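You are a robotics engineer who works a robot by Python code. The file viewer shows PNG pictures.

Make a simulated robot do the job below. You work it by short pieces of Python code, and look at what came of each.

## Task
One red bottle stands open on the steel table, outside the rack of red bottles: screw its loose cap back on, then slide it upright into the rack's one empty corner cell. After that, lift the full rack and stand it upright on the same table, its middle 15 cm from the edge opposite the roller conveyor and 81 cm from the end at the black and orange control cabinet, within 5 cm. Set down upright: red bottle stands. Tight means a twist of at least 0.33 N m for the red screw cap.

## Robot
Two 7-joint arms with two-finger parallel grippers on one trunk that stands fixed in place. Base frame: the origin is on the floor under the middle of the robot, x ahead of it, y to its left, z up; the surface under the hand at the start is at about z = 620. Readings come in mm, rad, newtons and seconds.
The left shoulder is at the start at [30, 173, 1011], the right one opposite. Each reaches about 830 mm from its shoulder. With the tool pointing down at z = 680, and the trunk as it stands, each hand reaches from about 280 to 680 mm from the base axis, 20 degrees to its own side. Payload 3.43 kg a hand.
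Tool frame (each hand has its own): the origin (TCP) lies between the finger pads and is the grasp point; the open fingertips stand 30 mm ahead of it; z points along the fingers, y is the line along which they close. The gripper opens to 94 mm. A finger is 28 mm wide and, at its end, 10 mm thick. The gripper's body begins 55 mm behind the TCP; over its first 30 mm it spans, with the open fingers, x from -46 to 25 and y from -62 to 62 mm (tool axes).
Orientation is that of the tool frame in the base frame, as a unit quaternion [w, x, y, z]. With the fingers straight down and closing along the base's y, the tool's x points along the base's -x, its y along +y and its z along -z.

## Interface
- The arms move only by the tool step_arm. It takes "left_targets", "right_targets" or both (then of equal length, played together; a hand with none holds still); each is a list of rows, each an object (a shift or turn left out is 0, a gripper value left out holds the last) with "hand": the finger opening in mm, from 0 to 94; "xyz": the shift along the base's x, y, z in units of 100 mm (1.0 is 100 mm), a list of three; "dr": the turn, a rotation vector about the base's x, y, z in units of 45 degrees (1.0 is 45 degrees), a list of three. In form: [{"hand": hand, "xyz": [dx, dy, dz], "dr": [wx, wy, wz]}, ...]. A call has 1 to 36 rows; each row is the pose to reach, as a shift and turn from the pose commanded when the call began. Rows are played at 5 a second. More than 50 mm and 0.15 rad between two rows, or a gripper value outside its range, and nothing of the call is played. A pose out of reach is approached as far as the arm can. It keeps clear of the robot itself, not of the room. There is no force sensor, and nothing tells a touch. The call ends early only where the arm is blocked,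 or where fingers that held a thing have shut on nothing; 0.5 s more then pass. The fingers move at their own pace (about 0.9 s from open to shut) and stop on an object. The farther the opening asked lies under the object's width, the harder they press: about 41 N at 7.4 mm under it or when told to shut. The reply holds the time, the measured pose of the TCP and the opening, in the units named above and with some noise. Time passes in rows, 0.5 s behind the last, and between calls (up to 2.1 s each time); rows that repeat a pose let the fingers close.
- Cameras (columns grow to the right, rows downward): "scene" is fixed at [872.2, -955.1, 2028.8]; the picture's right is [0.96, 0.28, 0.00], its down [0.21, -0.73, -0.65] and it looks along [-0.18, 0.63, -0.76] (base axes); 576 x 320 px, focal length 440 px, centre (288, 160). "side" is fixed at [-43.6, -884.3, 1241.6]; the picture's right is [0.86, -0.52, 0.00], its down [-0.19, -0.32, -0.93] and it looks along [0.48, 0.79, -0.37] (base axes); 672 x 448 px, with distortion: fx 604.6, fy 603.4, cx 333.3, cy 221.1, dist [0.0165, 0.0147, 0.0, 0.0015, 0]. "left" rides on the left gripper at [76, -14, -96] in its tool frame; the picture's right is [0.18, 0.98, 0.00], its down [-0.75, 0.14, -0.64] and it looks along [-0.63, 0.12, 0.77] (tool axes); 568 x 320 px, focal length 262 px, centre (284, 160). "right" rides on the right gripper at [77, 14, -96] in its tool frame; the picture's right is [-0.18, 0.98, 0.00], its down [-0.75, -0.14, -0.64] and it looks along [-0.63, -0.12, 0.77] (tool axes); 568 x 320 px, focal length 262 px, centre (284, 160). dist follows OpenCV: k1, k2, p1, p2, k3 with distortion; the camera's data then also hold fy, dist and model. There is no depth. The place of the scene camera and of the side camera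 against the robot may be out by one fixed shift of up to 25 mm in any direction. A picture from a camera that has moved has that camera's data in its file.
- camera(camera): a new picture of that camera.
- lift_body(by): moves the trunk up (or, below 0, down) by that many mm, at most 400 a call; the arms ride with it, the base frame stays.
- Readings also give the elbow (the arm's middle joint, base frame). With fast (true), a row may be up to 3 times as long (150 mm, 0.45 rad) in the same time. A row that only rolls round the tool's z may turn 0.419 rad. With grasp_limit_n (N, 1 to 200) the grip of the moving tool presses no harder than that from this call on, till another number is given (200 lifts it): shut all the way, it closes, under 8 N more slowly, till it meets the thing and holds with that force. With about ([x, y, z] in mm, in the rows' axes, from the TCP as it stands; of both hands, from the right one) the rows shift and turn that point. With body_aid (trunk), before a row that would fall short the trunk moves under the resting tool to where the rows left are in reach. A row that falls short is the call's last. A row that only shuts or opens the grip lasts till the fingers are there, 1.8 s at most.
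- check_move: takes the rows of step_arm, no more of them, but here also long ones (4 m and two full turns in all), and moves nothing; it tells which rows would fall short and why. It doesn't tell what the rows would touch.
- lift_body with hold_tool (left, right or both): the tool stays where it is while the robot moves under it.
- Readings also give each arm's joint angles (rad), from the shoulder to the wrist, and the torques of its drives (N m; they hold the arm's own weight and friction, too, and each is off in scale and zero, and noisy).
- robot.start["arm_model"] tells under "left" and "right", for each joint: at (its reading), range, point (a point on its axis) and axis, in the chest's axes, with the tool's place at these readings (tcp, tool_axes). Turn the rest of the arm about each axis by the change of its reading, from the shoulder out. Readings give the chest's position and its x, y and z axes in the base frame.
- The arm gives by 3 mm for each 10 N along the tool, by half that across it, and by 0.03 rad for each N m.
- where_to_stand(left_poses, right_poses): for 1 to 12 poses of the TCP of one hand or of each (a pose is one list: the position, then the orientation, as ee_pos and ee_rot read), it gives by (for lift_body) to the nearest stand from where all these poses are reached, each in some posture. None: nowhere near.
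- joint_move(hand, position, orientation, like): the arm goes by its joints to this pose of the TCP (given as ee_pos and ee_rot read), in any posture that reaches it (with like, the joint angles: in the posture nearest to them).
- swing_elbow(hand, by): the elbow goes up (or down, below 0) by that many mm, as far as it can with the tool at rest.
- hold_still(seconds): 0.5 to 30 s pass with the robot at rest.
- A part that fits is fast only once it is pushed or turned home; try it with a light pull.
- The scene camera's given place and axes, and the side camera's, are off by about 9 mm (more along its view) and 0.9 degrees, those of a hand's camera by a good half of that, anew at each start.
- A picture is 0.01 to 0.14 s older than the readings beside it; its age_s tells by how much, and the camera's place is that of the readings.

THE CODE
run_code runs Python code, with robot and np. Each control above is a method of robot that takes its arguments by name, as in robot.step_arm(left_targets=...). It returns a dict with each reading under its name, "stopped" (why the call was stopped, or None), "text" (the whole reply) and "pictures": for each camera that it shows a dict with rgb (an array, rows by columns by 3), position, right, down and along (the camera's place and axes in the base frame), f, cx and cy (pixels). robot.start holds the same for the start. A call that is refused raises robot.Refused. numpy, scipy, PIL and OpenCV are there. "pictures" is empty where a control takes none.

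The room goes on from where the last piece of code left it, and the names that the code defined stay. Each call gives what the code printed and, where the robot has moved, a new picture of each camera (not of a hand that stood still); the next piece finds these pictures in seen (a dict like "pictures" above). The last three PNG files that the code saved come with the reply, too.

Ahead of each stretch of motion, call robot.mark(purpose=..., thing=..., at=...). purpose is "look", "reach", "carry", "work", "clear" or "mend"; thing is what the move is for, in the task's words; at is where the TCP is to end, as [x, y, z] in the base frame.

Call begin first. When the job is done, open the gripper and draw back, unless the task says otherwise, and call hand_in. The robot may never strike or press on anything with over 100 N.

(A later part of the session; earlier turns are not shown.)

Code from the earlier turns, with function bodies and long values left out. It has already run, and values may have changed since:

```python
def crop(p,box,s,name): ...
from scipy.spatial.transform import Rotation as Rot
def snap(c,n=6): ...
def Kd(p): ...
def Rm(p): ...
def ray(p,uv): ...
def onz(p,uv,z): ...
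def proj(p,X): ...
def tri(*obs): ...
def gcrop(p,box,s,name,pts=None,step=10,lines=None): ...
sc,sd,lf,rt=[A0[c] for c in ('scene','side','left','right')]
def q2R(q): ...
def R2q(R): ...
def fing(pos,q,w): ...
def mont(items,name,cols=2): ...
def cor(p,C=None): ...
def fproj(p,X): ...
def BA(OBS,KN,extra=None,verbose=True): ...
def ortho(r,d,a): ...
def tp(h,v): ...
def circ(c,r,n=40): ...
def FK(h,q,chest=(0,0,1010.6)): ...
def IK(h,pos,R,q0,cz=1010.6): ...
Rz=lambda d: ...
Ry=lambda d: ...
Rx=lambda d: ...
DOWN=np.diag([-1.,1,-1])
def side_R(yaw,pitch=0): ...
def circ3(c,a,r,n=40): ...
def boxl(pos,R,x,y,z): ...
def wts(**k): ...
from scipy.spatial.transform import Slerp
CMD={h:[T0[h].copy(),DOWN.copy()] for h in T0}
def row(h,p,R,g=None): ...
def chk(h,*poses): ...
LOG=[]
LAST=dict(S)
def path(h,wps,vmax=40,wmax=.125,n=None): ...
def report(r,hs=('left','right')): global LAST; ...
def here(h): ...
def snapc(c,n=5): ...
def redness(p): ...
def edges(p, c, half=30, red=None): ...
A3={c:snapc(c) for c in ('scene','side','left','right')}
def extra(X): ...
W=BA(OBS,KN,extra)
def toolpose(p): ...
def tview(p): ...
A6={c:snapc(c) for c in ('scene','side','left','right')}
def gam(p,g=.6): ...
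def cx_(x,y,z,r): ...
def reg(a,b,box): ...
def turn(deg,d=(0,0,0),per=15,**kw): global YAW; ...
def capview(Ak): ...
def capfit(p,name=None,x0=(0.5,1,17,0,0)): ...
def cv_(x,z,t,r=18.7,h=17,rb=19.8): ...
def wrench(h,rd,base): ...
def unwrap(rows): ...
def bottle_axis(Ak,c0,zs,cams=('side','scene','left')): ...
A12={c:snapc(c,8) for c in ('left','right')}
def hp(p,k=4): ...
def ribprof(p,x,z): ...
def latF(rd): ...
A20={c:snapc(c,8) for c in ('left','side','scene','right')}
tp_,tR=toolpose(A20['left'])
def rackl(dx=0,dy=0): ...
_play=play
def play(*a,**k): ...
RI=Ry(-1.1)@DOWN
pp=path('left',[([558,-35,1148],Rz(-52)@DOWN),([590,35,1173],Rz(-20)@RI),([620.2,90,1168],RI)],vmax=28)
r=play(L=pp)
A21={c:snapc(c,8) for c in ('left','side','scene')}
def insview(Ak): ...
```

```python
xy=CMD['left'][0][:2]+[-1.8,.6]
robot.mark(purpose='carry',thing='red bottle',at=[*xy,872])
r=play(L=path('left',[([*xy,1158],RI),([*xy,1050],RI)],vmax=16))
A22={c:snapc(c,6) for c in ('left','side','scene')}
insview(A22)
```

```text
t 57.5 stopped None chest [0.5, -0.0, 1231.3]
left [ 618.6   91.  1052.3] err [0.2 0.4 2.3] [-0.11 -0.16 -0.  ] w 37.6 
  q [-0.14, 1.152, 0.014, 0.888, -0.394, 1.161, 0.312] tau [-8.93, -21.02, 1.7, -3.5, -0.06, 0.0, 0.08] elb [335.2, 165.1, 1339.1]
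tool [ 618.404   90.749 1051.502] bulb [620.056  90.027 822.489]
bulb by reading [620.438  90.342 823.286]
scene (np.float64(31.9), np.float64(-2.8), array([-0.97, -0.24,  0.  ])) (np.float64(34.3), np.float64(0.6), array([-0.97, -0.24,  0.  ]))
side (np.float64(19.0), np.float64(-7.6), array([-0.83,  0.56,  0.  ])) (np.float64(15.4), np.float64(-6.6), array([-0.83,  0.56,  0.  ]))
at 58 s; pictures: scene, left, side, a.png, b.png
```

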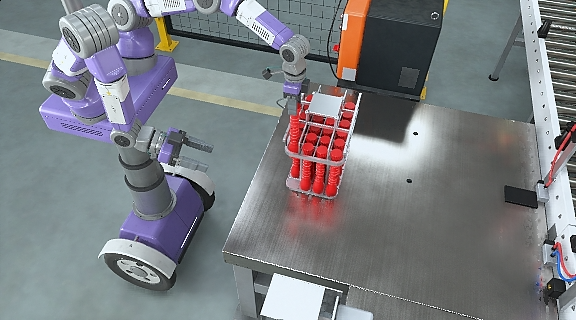

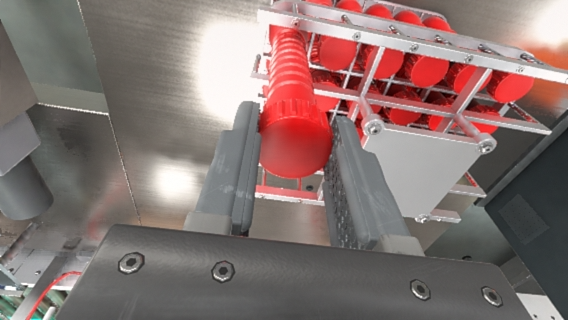

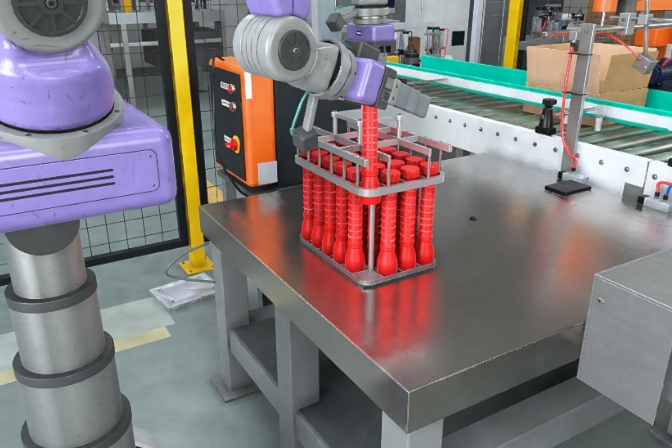

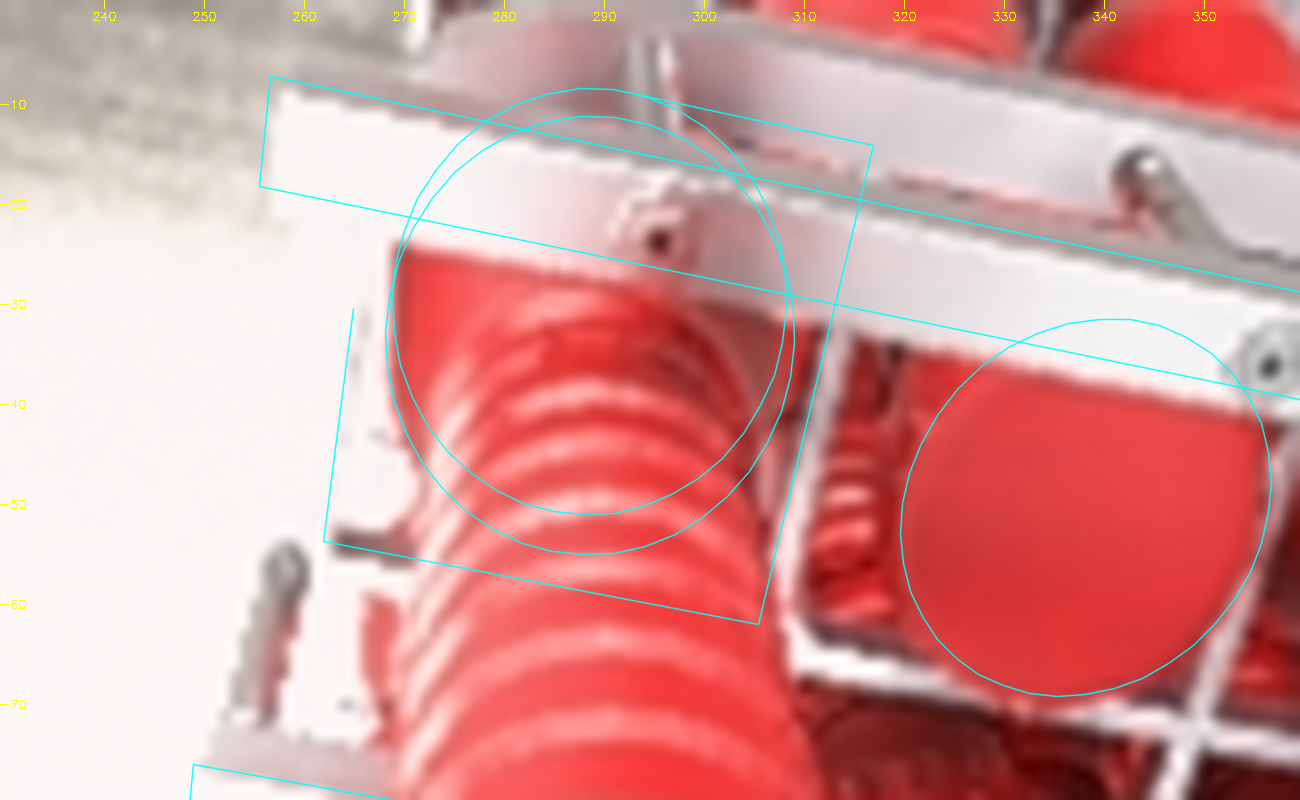

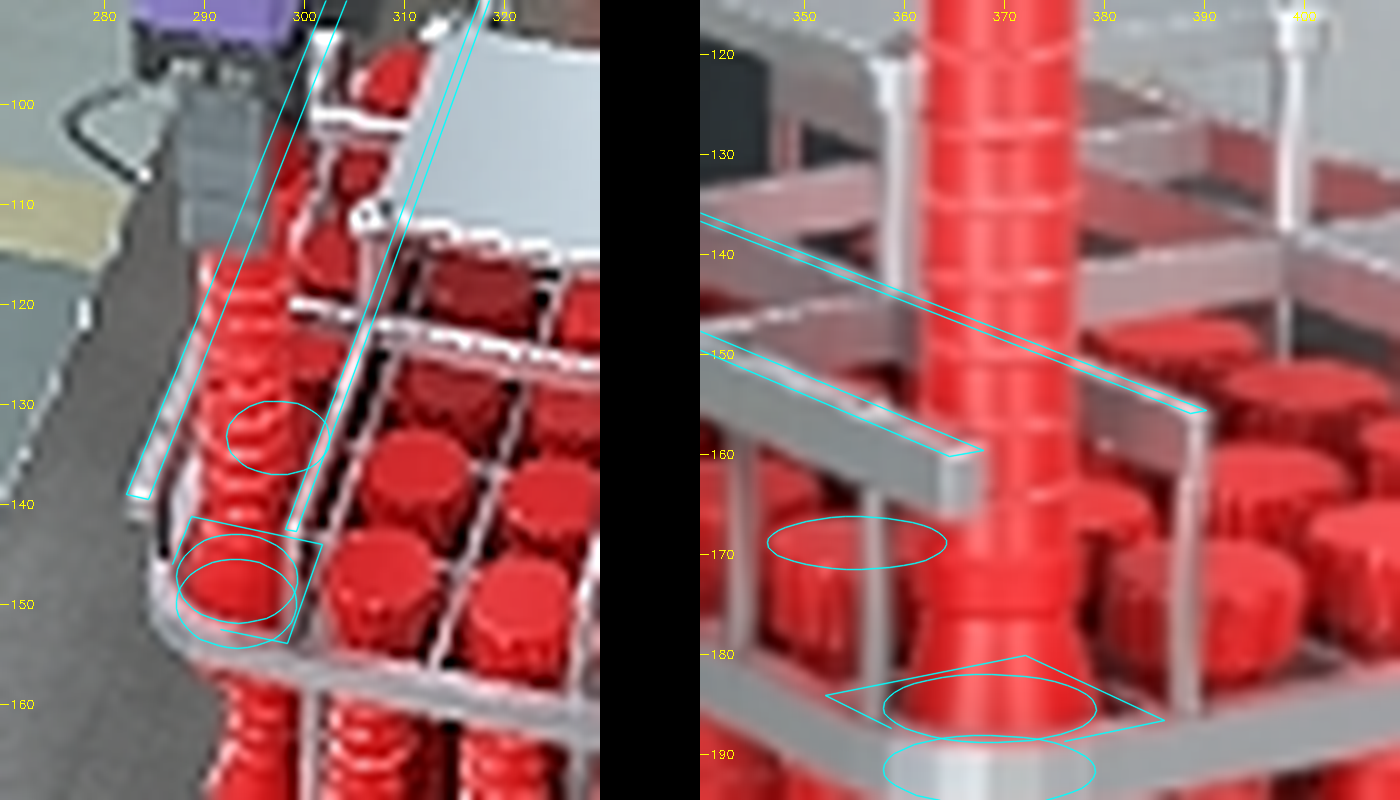

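```python
xy=xy+[.3,-.7]
pp=path('left',[([*xy,880],RI)],vmax=24)+[(np.array([*xy,875]),RI),(np.array([*xy,872]),RI)]
r=play(L=pp)
A23={c:snapc(c,6) for c in ('left','side','scene')}
print(toolpose(A23['left'])[0])
gcrop(cor(A23['side']),(330,120,420,300),6,'a.png')
gcrop(cor(A23['left']),(200,40,480,240),4,'b.png',lines=[circ([621,142.4,858],19),circ([620.5,90,858],19)])
```

```text
t 60.2 stopped None chest [0.4, -0.0, 1231.4]
left [619.1  89.9 873.9] err [0.4 0.  1.9] [-0.11 -0.16 -0.  ] w 37.6 
  q [-0.049, 1.543, -0.016, 0.654, -0.403, 0.979, 0.276] tau [-8.67, -20.37, 1.3, -3.41, 0.08, 0.13, 0.02] elb [352.6, 151.4, 1213.3]
[617.54   89.692 874.074]
at 60 s; pictures: scene, left, side, a.png, b.png
```

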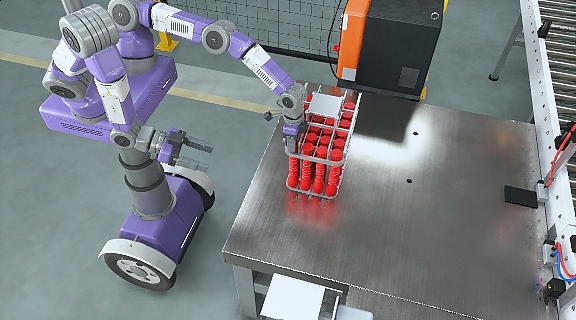

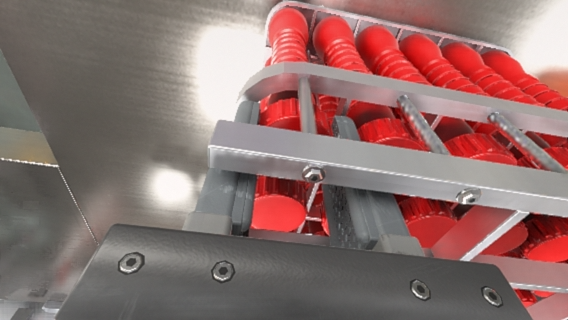

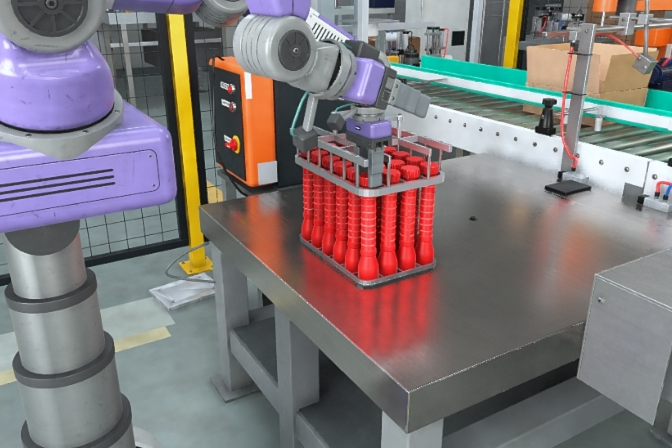

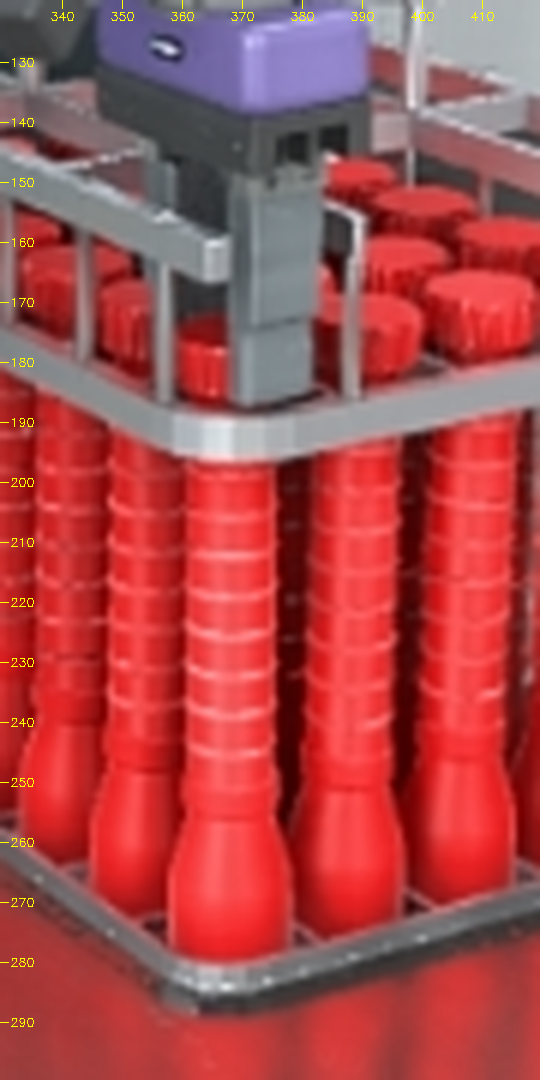

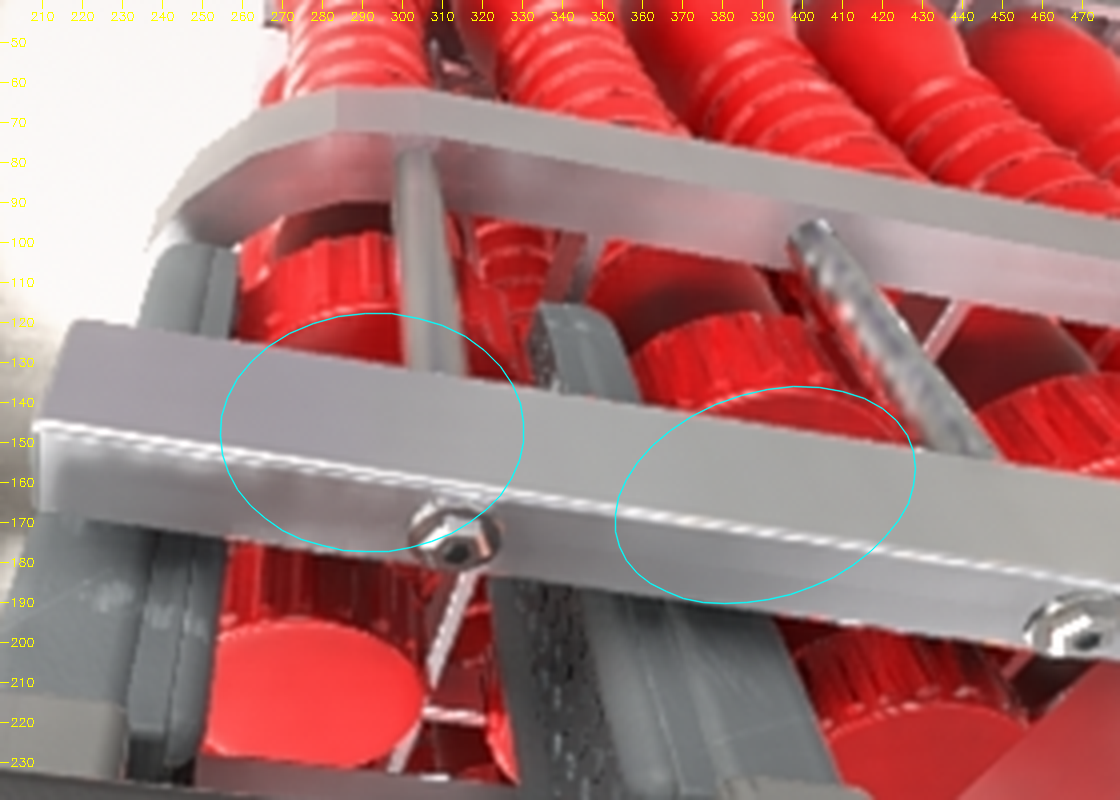

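```python
RK=Rx(-90)@side_R(0)
print(RK.round(2))
def handpts(w):
    def bx(x,y,z,n=6): return np.array(np.meshgrid(np.linspace(*x,n),np.linspace(*y,n),np.linspace(*z,n))).reshape(3,-1).T
    return np.vstack([bx((-25,25),(-46,46),(-55,-104),9),bx((-46,-25),(-22,22),(-60,-104)),bx((-37,37),(-37,37),(-104,-240)),bx((35,102),(-34,0),(-88,-130)),
      bx((-15,15),(w/2,w/2+15),(30,-55)),bx((-15,15),(-w/2,-w/2-15),(30,-55))])
RBOX=[((587,56,618),(812,383,906)),((640,160,906),(760,280,958))]
def clear(pp,w,boxes=RBOX):
    H=handpts(w);o=[]
    for p,R in pp:
        X=H@R.T+p;o.append(min(np.linalg.norm(np.maximum(0,np.maximum(np.array(a)-X,X-np.array(b))),axis=1).min() for a,b in boxes))
    return np.round(o)
sl=Slerp([0,1],Rot.from_matrix([RI,Ry(2)@RK]));Rf=lambda t:sl(t).as_matrix()
wps=[([*xy,915],RI),([xy[0]-2,xy[1]+1,955],RI),([590,150,992],Rf(.5)),([583,212,970],Rf(.93)),([598,219.5,958],Rf(1))]
pp=path('left',wps,vmax=30,wmax=.135)
print(len(pp),clear(pp,43));print(play(L=pp,dry=True))
q=np.array(LAST['left_joint angles'])
for p,R in pp: q,e=IK('left',p,R,q,1231)
print(q,e)
for p in ([699,219.5,950],[655,75,1000],[610,-69,950]):
    q,e=IK('left',np.array(p),RK,q,1231);print(q,e,FK('left',q,(0,0,1231))[2][3])
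def platel(z0,z1): return boxl(np.zeros(3),np.eye(3),(646.5,752),(167,272),(z0,z1))[:2]
gcrop(cor(A3['right']),(355,85,435,140),14,'a.png',lines=platel(947,954))
gcrop(cor(sd),(325,100,410,135),14,'b.png',lines=platel(947,954))
gcrop(cor(A22['left']),(330,20,530,240),5,'c.png',lines=platel(947,954))
```

```text
[[-0.  0.  1.]
 [-1.  0. -0.]
 [-0. -1. -0.]]
21 [ 0.  0.  0. 19. 24. 29. 28. 27. 27. 27. 27. 28. 28. 29. 29. 29. 28. 26. 23. 18. 13.]
every row is in reach
[ 0.748  1.372  0.46   1.749 -0.584 -1.243  0.871] 9.389654216918919e-05
[ 0.596  1.522  0.492  1.251 -0.603 -0.994  1.015] 0.0013128311455395422 [ 307.222  325.607 1158.911]
[ 0.424  1.5    0.589  1.568 -0.325 -1.283  0.695] 0.001045403668687487 [ 333.143  279.383 1185.314]
[ 0.161  1.807  0.638  1.356 -0.271 -1.454  0.609] 0.0007497543377111908 [ 336.268  164.625 1124.526]
at 60 s; pictures: scene, side, a.png, b.png, c.png
```

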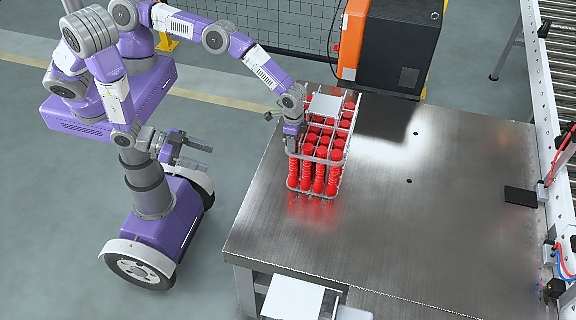

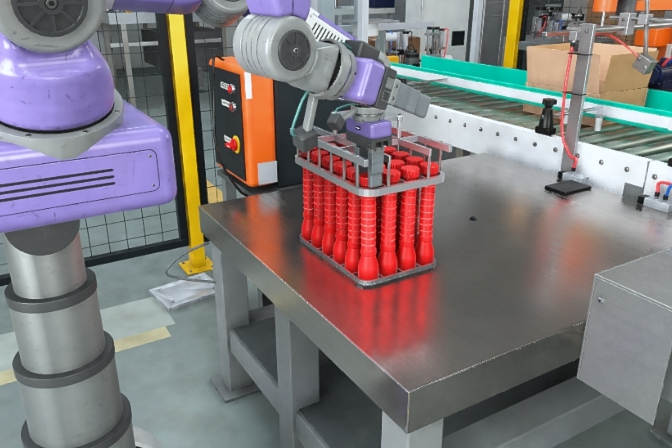

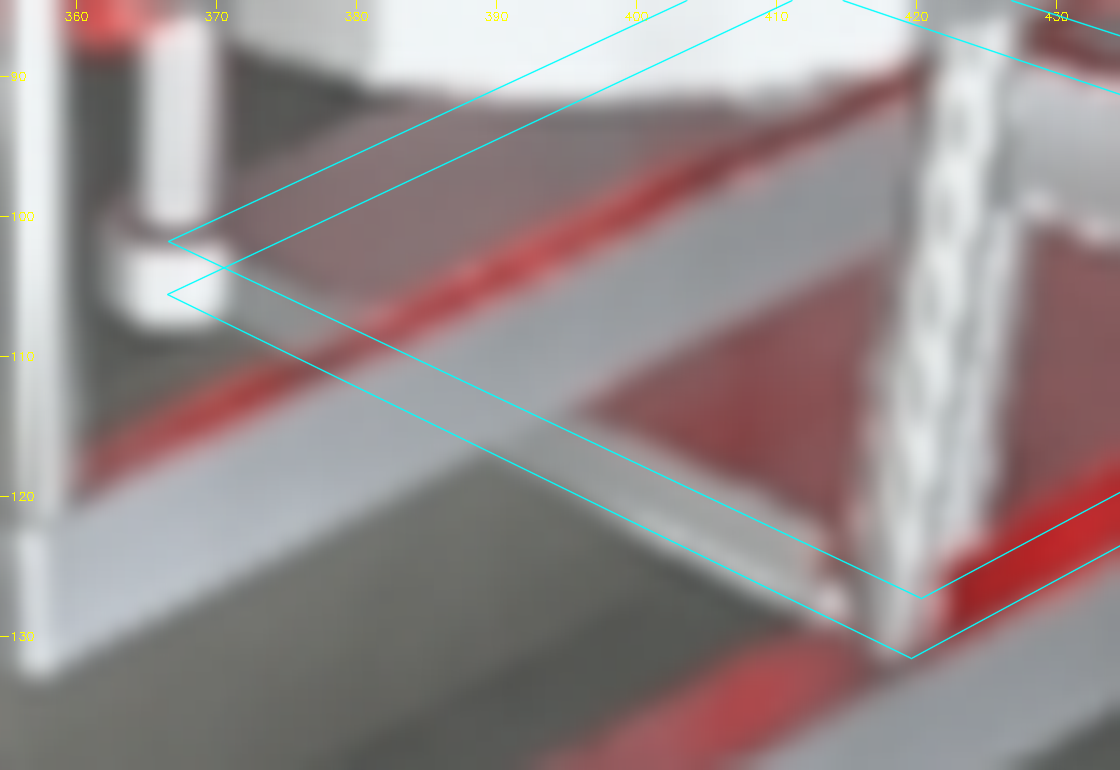

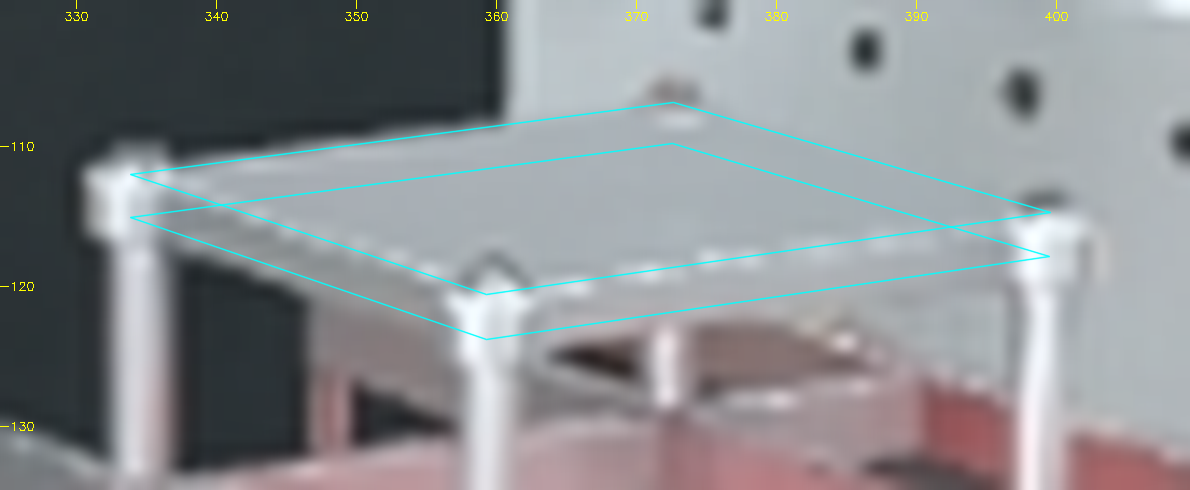

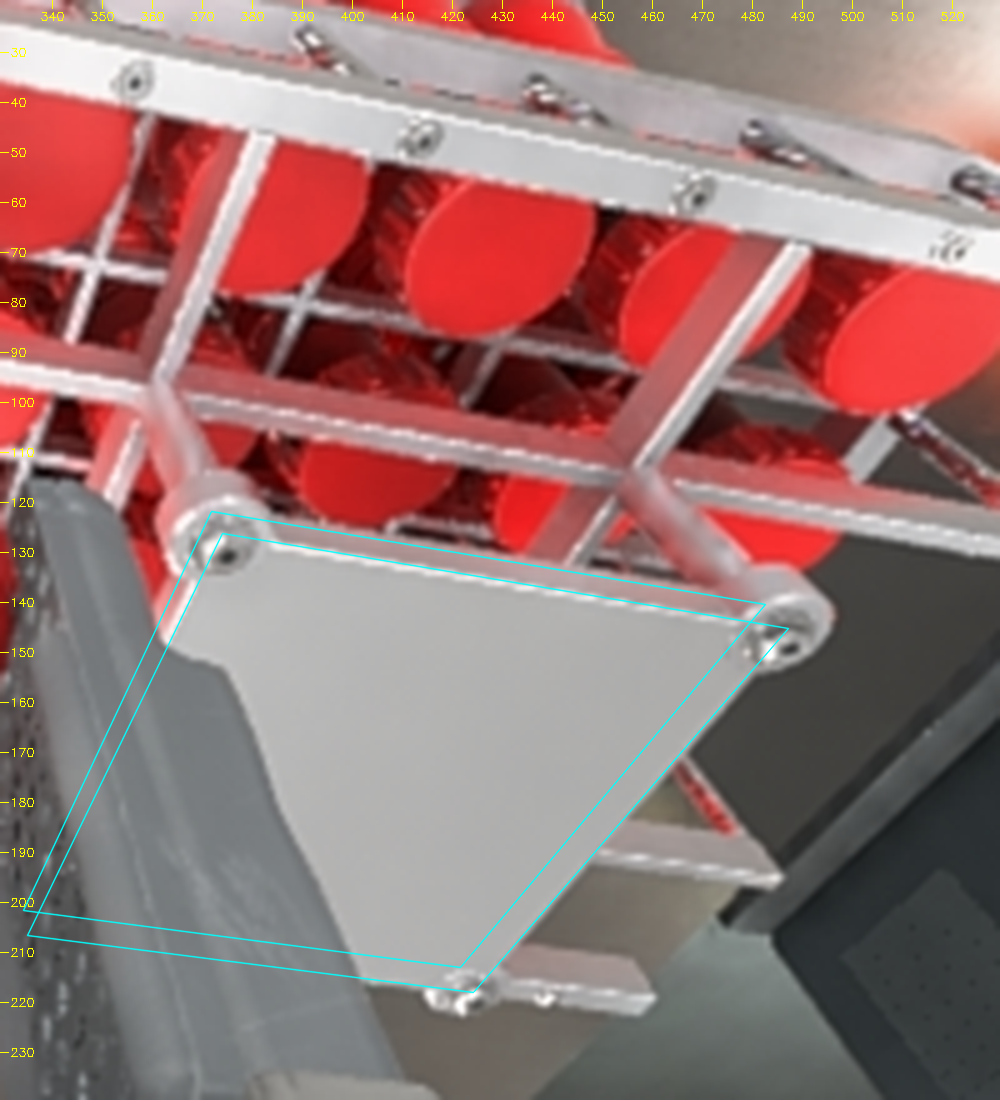

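```python
robot.mark(purpose='clear',thing='red bottle',at=[xy[0],xy[1],955])
pd_=(np.array([xy[0],xy[1]-.5,871]),RI)
pp=[pd_,pd_]+[(np.array([xy[0],xy[1]-.5,z]),RI) for z in (878,895,920,945)]
r=play(L=pp,gl=[0]+[43.5]*5)
robot.mark(purpose='reach',thing='rack of red bottles',at=[699,219.5,949])
wps=[([xy[0]-4,xy[1]+4,960],Rf(.03)),([590,150,992],Rf(.5)),([583,212,970],Rf(.93)),([598,219.5,957],Rf(1))]
pp=path('left',wps,vmax=30,wmax=.135);print(clear(pp,43))
r=play(L=pp)
A24={c:snapc(c,6) for c in ('left','side','scene')}
print(toolpose(A24['left'])[0])
gcrop(cor(A24['left']),(100,0,500,260),3,'a.png',lines=platel(944,954)+[np.array([[645,y,903] for y in (150,220,300)])],step=20)
```

```text
t 62.5 stopped None chest [0.2, -0.1, 1231.3]
left [617.8  89.5 946.5] err [-0.9  0.1  1.5] [-0.11 -0.16 -0.  ] w 43.5 
  q [-0.094, 1.342, -0.019, 0.841, -0.393, 1.004, 0.307] tau [-9.16, -20.5, 1.55, -3.99, 0.06, 0.13, 0.02] elb [351.5, 157.8, 1276.1]
[18. 24. 27. 26. 27. 28. 27. 27. 28. 28. 29. 29. 29. 28. 26. 23. 17. 13.]
t 66.5 stopped None chest [0.4, -0.0, 1231.7]
left [598.3 220.1 957. ] err [0.3 0.6 0. ] [-0.17  0.01  0.17] w 43.5 
  q [0.754, 1.379, 0.469, 1.747, -0.586, -1.241, 0.866] tau [-7.35, -16.41, 6.11, 0.62, -0.95, -0.77, 0.06] elb [276.5, 377.2, 1189.0]
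[596.479 219.074 956.583]
at 67 s; pictures: scene, left, side, a.png
```

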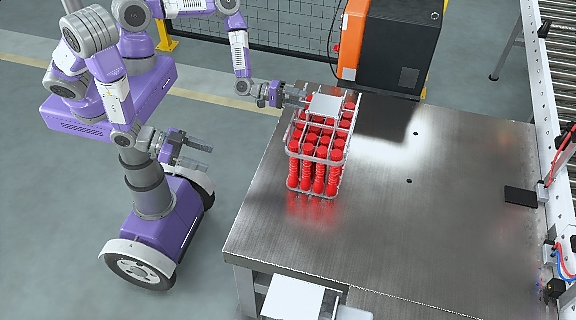

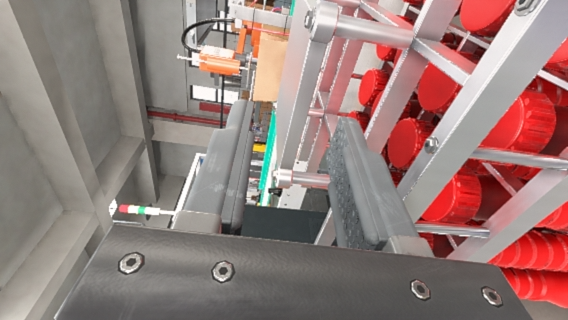

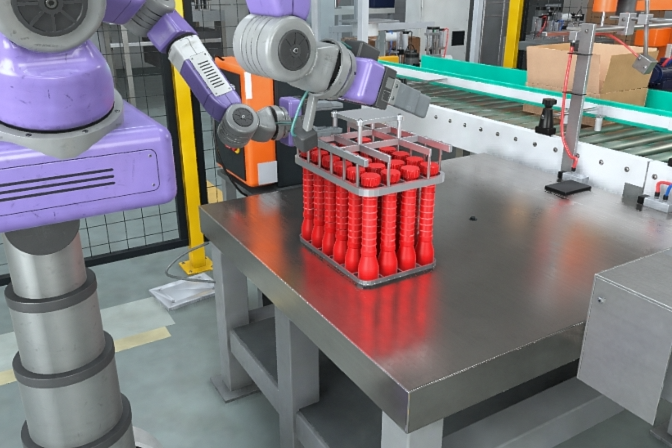

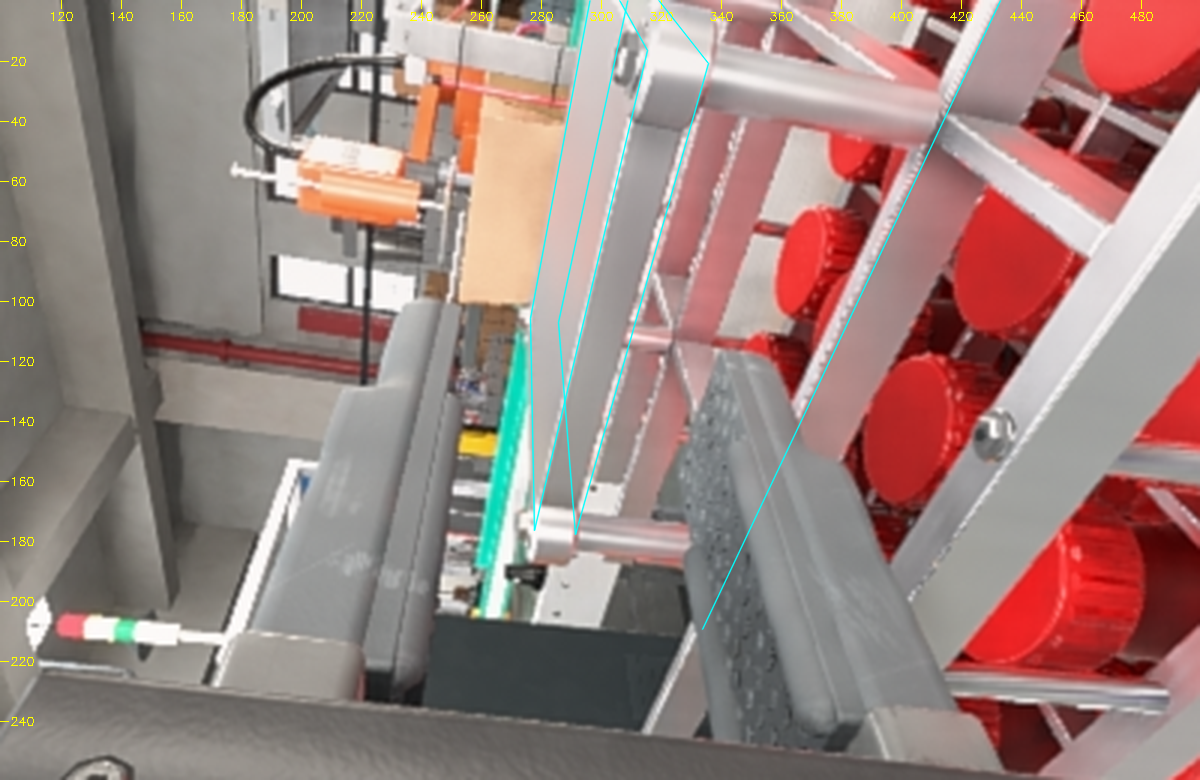

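```python
RG=Ry(1.5)@RK;G=np.array([699,219.5,949.3])
robot.mark(purpose='reach',thing='rack of red bottles',at=G.tolist())
pp=path('left',[([650,219.5,956],Ry(2)@RK),([692,219.5,953.5],RG),(G,RG)],vmax=18)
r=play(L=pp+[pp[-1]],gl=[40]*(len(pp)-2)+[30,30,0],grasp_limit_n=200)
BASE=dict(r)
A25={c:snapc(c,6) for c in ('left','side','scene')}
print(reg(A24['side'],A25['side'],(355,240,435,285)),reg(A24['scene'],A25['scene'],(285,140,345,165)))
gcrop(cor(A25['scene']),(260,70,370,170),8,'a.png')
```

```text
t 68.9 stopped None chest [0.3, -0.1, 1231.7]
left [698.5 218.7 950.4] err [-0.5 -0.8  1.1] [ 0.06 -0.18  0.17] w 15.1 
  q [0.6, 1.511, 0.504, 1.271, -0.579, -0.976, 0.988] tau [-8.04, -17.49, 5.87, -0.98, -0.69, -0.61, 0.09] elb [307.8, 328.9, 1161.3]
(array([ 0.  , -0.02]), 1.0) (array([-0.  ,  0.01]), 0.998)
at 69 s; pictures: scene, left, side, a.png
```

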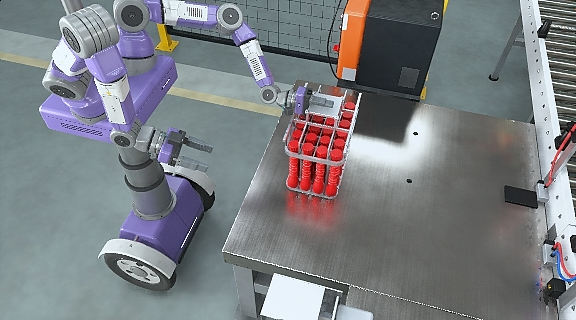

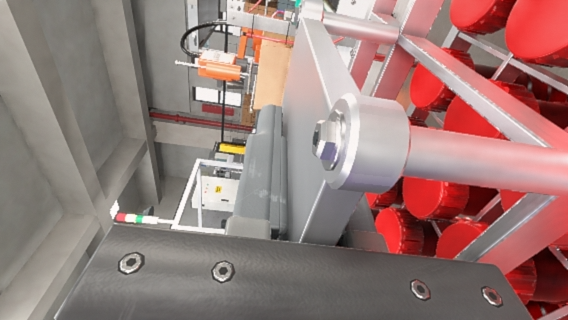

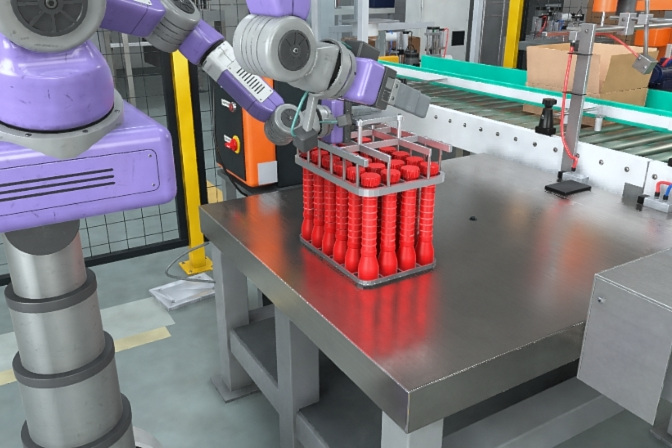

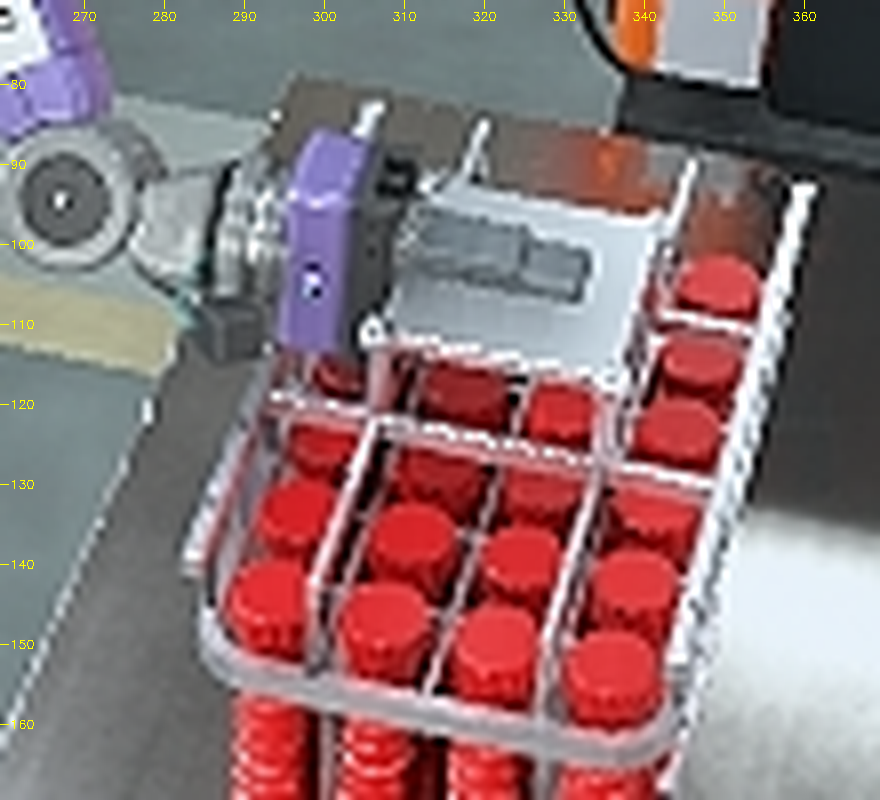

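```python
TG=np.array([609.5,-68.8,949.3])
robot.mark(purpose='carry',thing='full rack',at=TG.tolist())
pp=[(G+[0,0,dz],Ry(a)@RK) for dz,a in ((3,1.3),(8,1.0),(14,.7),(22,.4),(30,.3),(37,.3),(40,.3))]
r=play(L=pp)
J=wrench('left',r,None);dt=np.array(r['left_joint torques'])-np.array(BASE['left_joint torques'])
print('Fz',J[2]@dt/(J[2]@J[2]),np.linalg.lstsq(J.T,dt,rcond=None)[0])
A26={c:snapc(c,6) for c in ('left','side','scene')}
gcrop(cor(A26['side']),(280,80,470,320),4,'a.png')
```

```text
t 70.8 stopped None chest [4.3, 0.9, 1230.1]
left [700.9 221.2 982.1] err [ 1.9  1.7 -7.2] [-0.11  0.73  0.  ] w 15.3 
  q [0.609, 1.421, 0.525, 1.374, -0.532, -0.983, 0.948] tau [-18.45, -38.28, 19.6, -4.72, -5.95, -5.27, 0.15] elb [307.7, 340.7, 1190.5]
Fz 38.29379260583279 [-4.098  1.224 42.411 -0.262  1.125 -2.663]
at 71 s; pictures: scene, right, left, side, a.png
```

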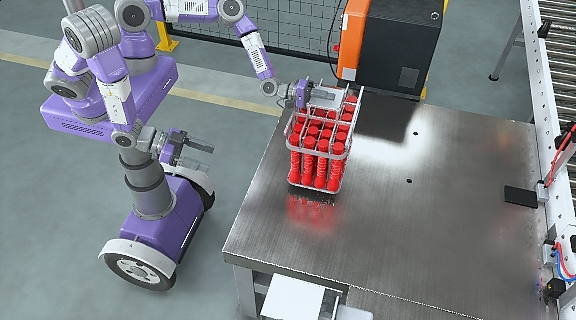

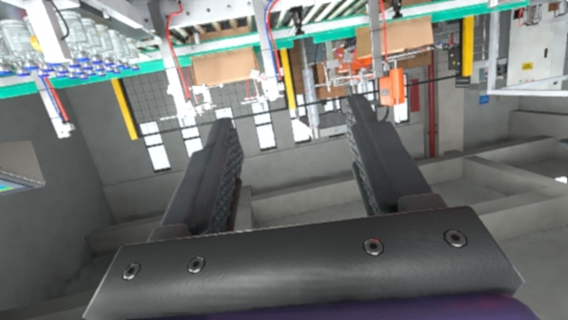

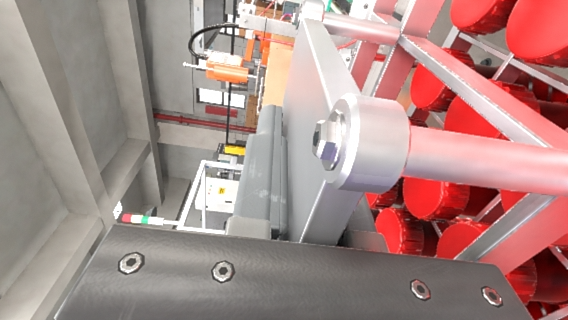

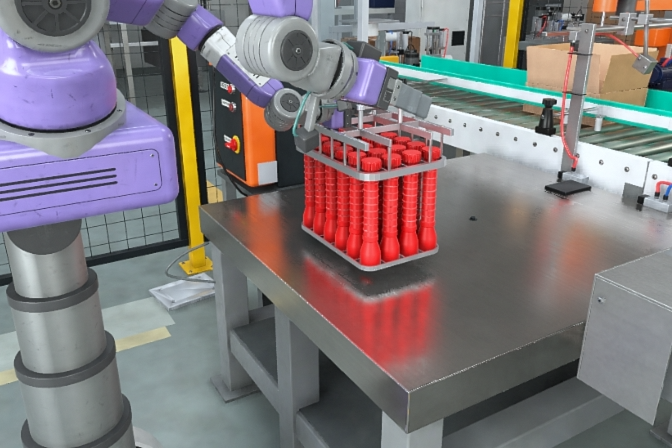

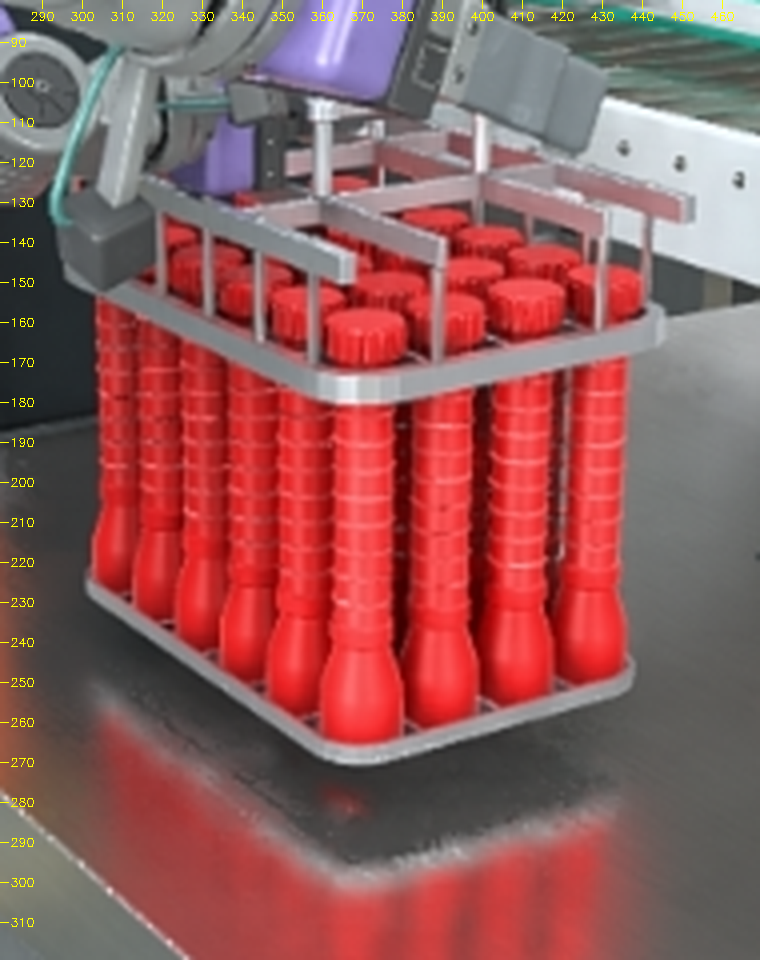

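```python
RL=Ry(.1)@RK
p0=CMD['left'][0].copy();p1=TG+[-1,0,26];n=22
s=np.linspace(0,1,n+1)[1:];s=s*s*(3-2*s)
pp=[(p0+(p1-p0)*np.array([a,a,a**4])+[0,0,10*np.sin(np.pi*a)],RL) for a in s]
robot.mark(purpose='carry',thing='full rack',at=TG.tolist())
r=play(L=pp)
A27={c:snapc(c,6) for c in ('left','side','scene')}
```

```text
t 76.3 stopped None chest [2.0, -0.2, 1231.8]
left [608.6 -69.8 976.5] err [ 0.1 -1.   1.2] [-0.    0.7  -0.34] w 15.3 
  q [0.164, 1.733, 0.653, 1.461, -0.222, -1.482, 0.578] tau [-16.65, -34.02, 17.61, -2.01, -9.52, -3.66, 0.04] elb [343.7, 174.2, 1148.5]
at 76 s; pictures: scene, left, side
```

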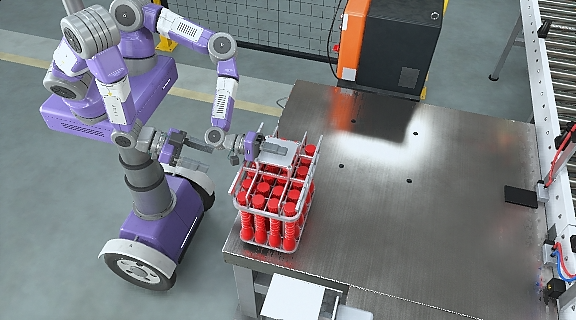

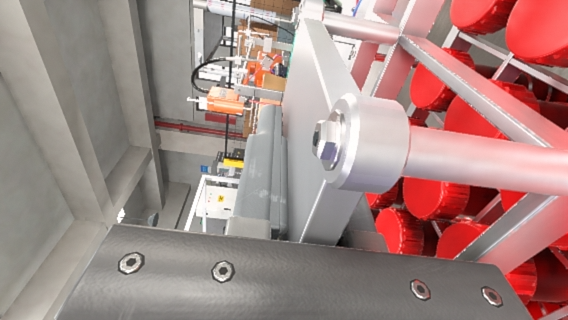

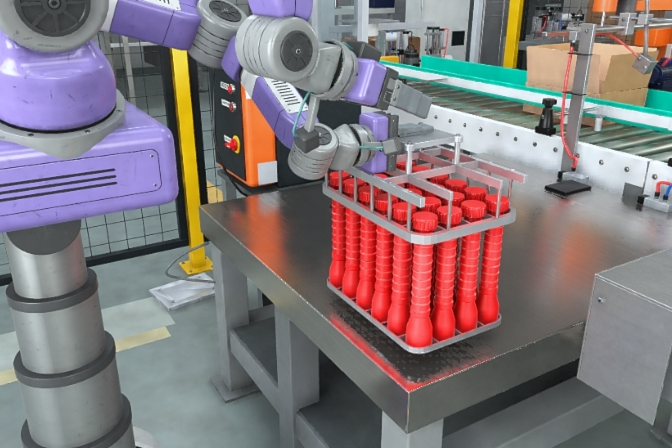

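```python
def load(r):
    J=wrench('left',r,None);t=np.array(r['left_joint torques']);return (J[2,4:6]@t[4:6])/(J[2,4:6]@J[2,4:6])
print('wrist load now',load(LAST),'empty',load(LOG[-4]))
pp=[(np.array([609,-68.3,z]),Ry(a)@RK) for z,a in ((972,.2),(966,.3),(960,.5),(955,.6),(952,.7),(949.5,.8),(947.5,.9),(946,1.0))]
r=play(L=pp);print(load(r))
```

```text
wrist load now 48.79458916269497 empty 5.973767579618193
t 78.1 stopped None chest [1.5, 0.1, 1232.0]
left [608.8 -68.2 951.4] err [-0.2  0.1  5.4] [-0.    0.26 -0.11] w 15.3 
  q [0.159, 1.785, 0.63, 1.386, -0.241, -1.456, 0.609] tau [-14.21, -28.73, 14.46, -1.57, -7.06, -2.61, 0.15] elb [338.9, 166.8, 1128.4]
35.66719038283282
at 78 s; pictures: scene, left, side
```

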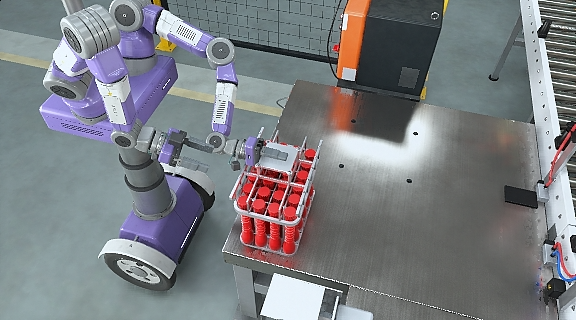

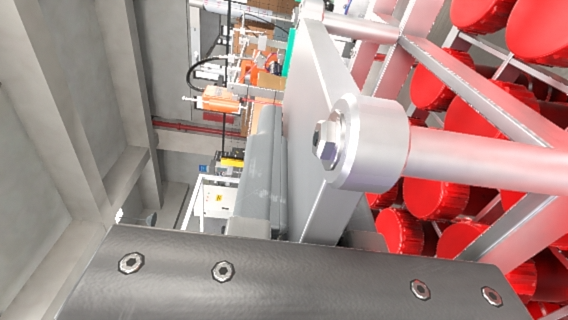

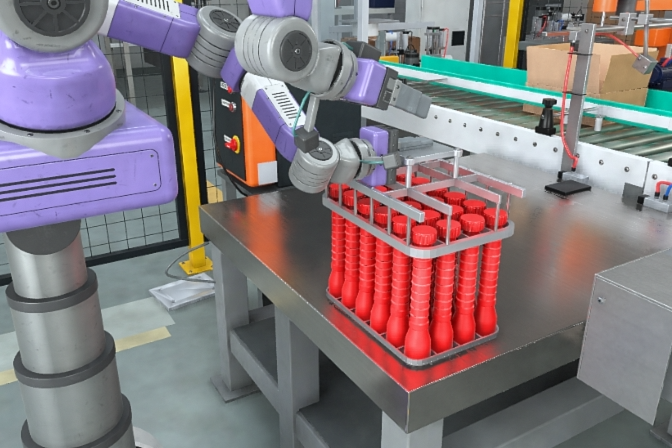

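```python
robot.mark(purpose='clear',thing='full rack',at=[455,-20,1000])
r=play(L=[(np.array([609,-68.3,z]),Ry(1.2)@RK) for z in (946,946,946.5,948,950,952)],gl=56);print(load(r))
A28={c:snapc(c,4) for c in ('left','side','scene')};print(toolpose(A28['left'])[0])
```

```text
t 80.4 stopped None chest [0.2, -0.6, 1231.5]
left [609.7 -67.5 953.3] err [0.7 0.8 1.3] [-0.23 -0.17 -0.11] w 56.3 
  q [0.159, 1.784, 0.634, 1.384, -0.239, -1.452, 0.611] tau [-7.97, -16.42, 6.48, 0.51, -1.5, -0.5, 0.09] elb [339.6, 166.3, 1133.3]
7.4344224658728475
[609.7   -67.652 953.112]
at 80 s; pictures: scene, left, side
```

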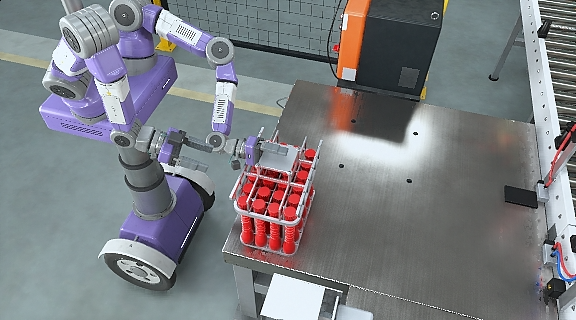

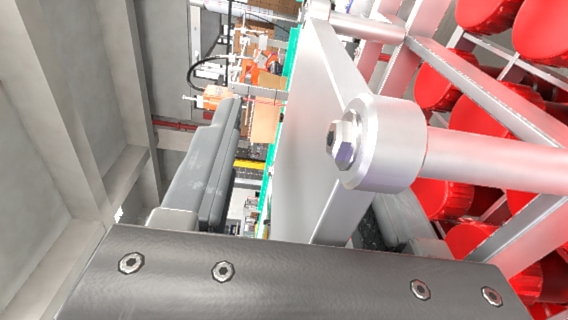

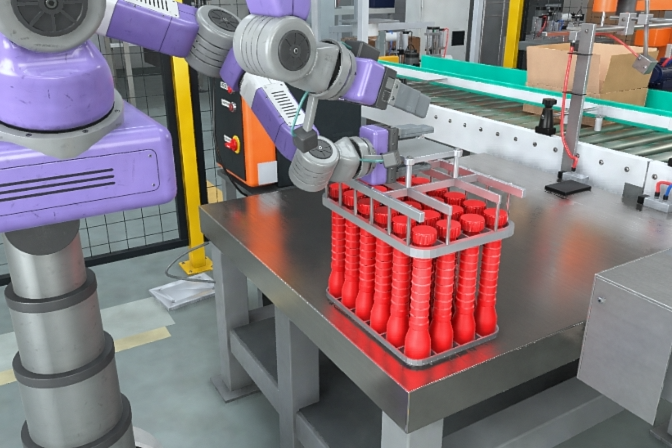

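```python
wps=[([598,-68.3,956],Ry(2)@RK),([560,-68.3,958],Ry(2)@RK),([512,-66,960],Ry(4)@RK),([485,-20,1000],Ry(18)@RK),([470,50,1050],Ry(32)@RK)]
pp=path('left',wps,vmax=26)
RB_=[(np.array(a)+[-90,-288,0],np.array(b)+[-90,-288,0]) for a,b in RBOX]
print(np.array([p for p,_ in pp]).round(0).tolist(),clear(pp,56,RB_[:1]))
q=np.array(LAST['left_joint angles']);Q=[]
for p,R in pp: q,e=IK('left',p,R,q,1231);Q.append(q)
print(np.min(Q,0),np.max(Q,0));assert np.max(Q,0)[3]<2.45 and np.min(Q,0)[5]>-1.95
robot.mark(purpose='clear',thing='full rack',at=[470,50,1050])
r=play(L=pp,gl=[56]*(len(pp)-4)+[94]*4)
A29={c:snapc(c,8) for c in ('left','side','scene')}
L=[l+[-89.8,-288.3,0] for l in platel(944,954)[1:]]+[np.array([W['tc_near'],W['tc_far']])]
gcrop(cor(A29['scene']),(210,115,340,270),7,'a.png',lines=L)
gcrop(cor(A29['side']),(305,115,545,400),4,'b.png',lines=L)
```

```text
[[601.0, -68.0, 955.0], [585.0, -68.0, 957.0], [559.0, -68.0, 958.0], [532.0, -68.0, 959.0], [510.0, -66.0, 960.0], [498.0, -53.0, 972.0], [489.0, -31.0, 991.0], [482.0, -11.0, 1007.0], [477.0, 8.0, 1021.0], [472.0, 29.0, 1036.0], [470.0, 43.0, 1045.0], [470.0, 50.0, 1050.0]] [ 5.  7.  8.  8.  9. 18. 36. 50. 65. 80. 90. 95.]
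[ 0.165  1.308  0.618  1.43  -0.235 -1.758  0.304] [ 0.59   1.772  0.978  2.362  0.404 -1.478  0.593]
t 83.3 stopped None chest [0.8, -0.6, 1234.4]
left [ 471.8   50.4 1050.5] err [1.8 0.4 0.5] [ 0.15 -0.13 -0.1 ] w 94.0 
  q [0.604, 1.328, 0.983, 2.361, 0.382, -1.581, 0.284] tau [-6.96, -13.01, 7.54, 1.19, -1.29, -0.26, 0.09] elb [306.3, 339.3, 1234.0]
at 83 s; pictures: scene, left, side, a.png, b.png
```

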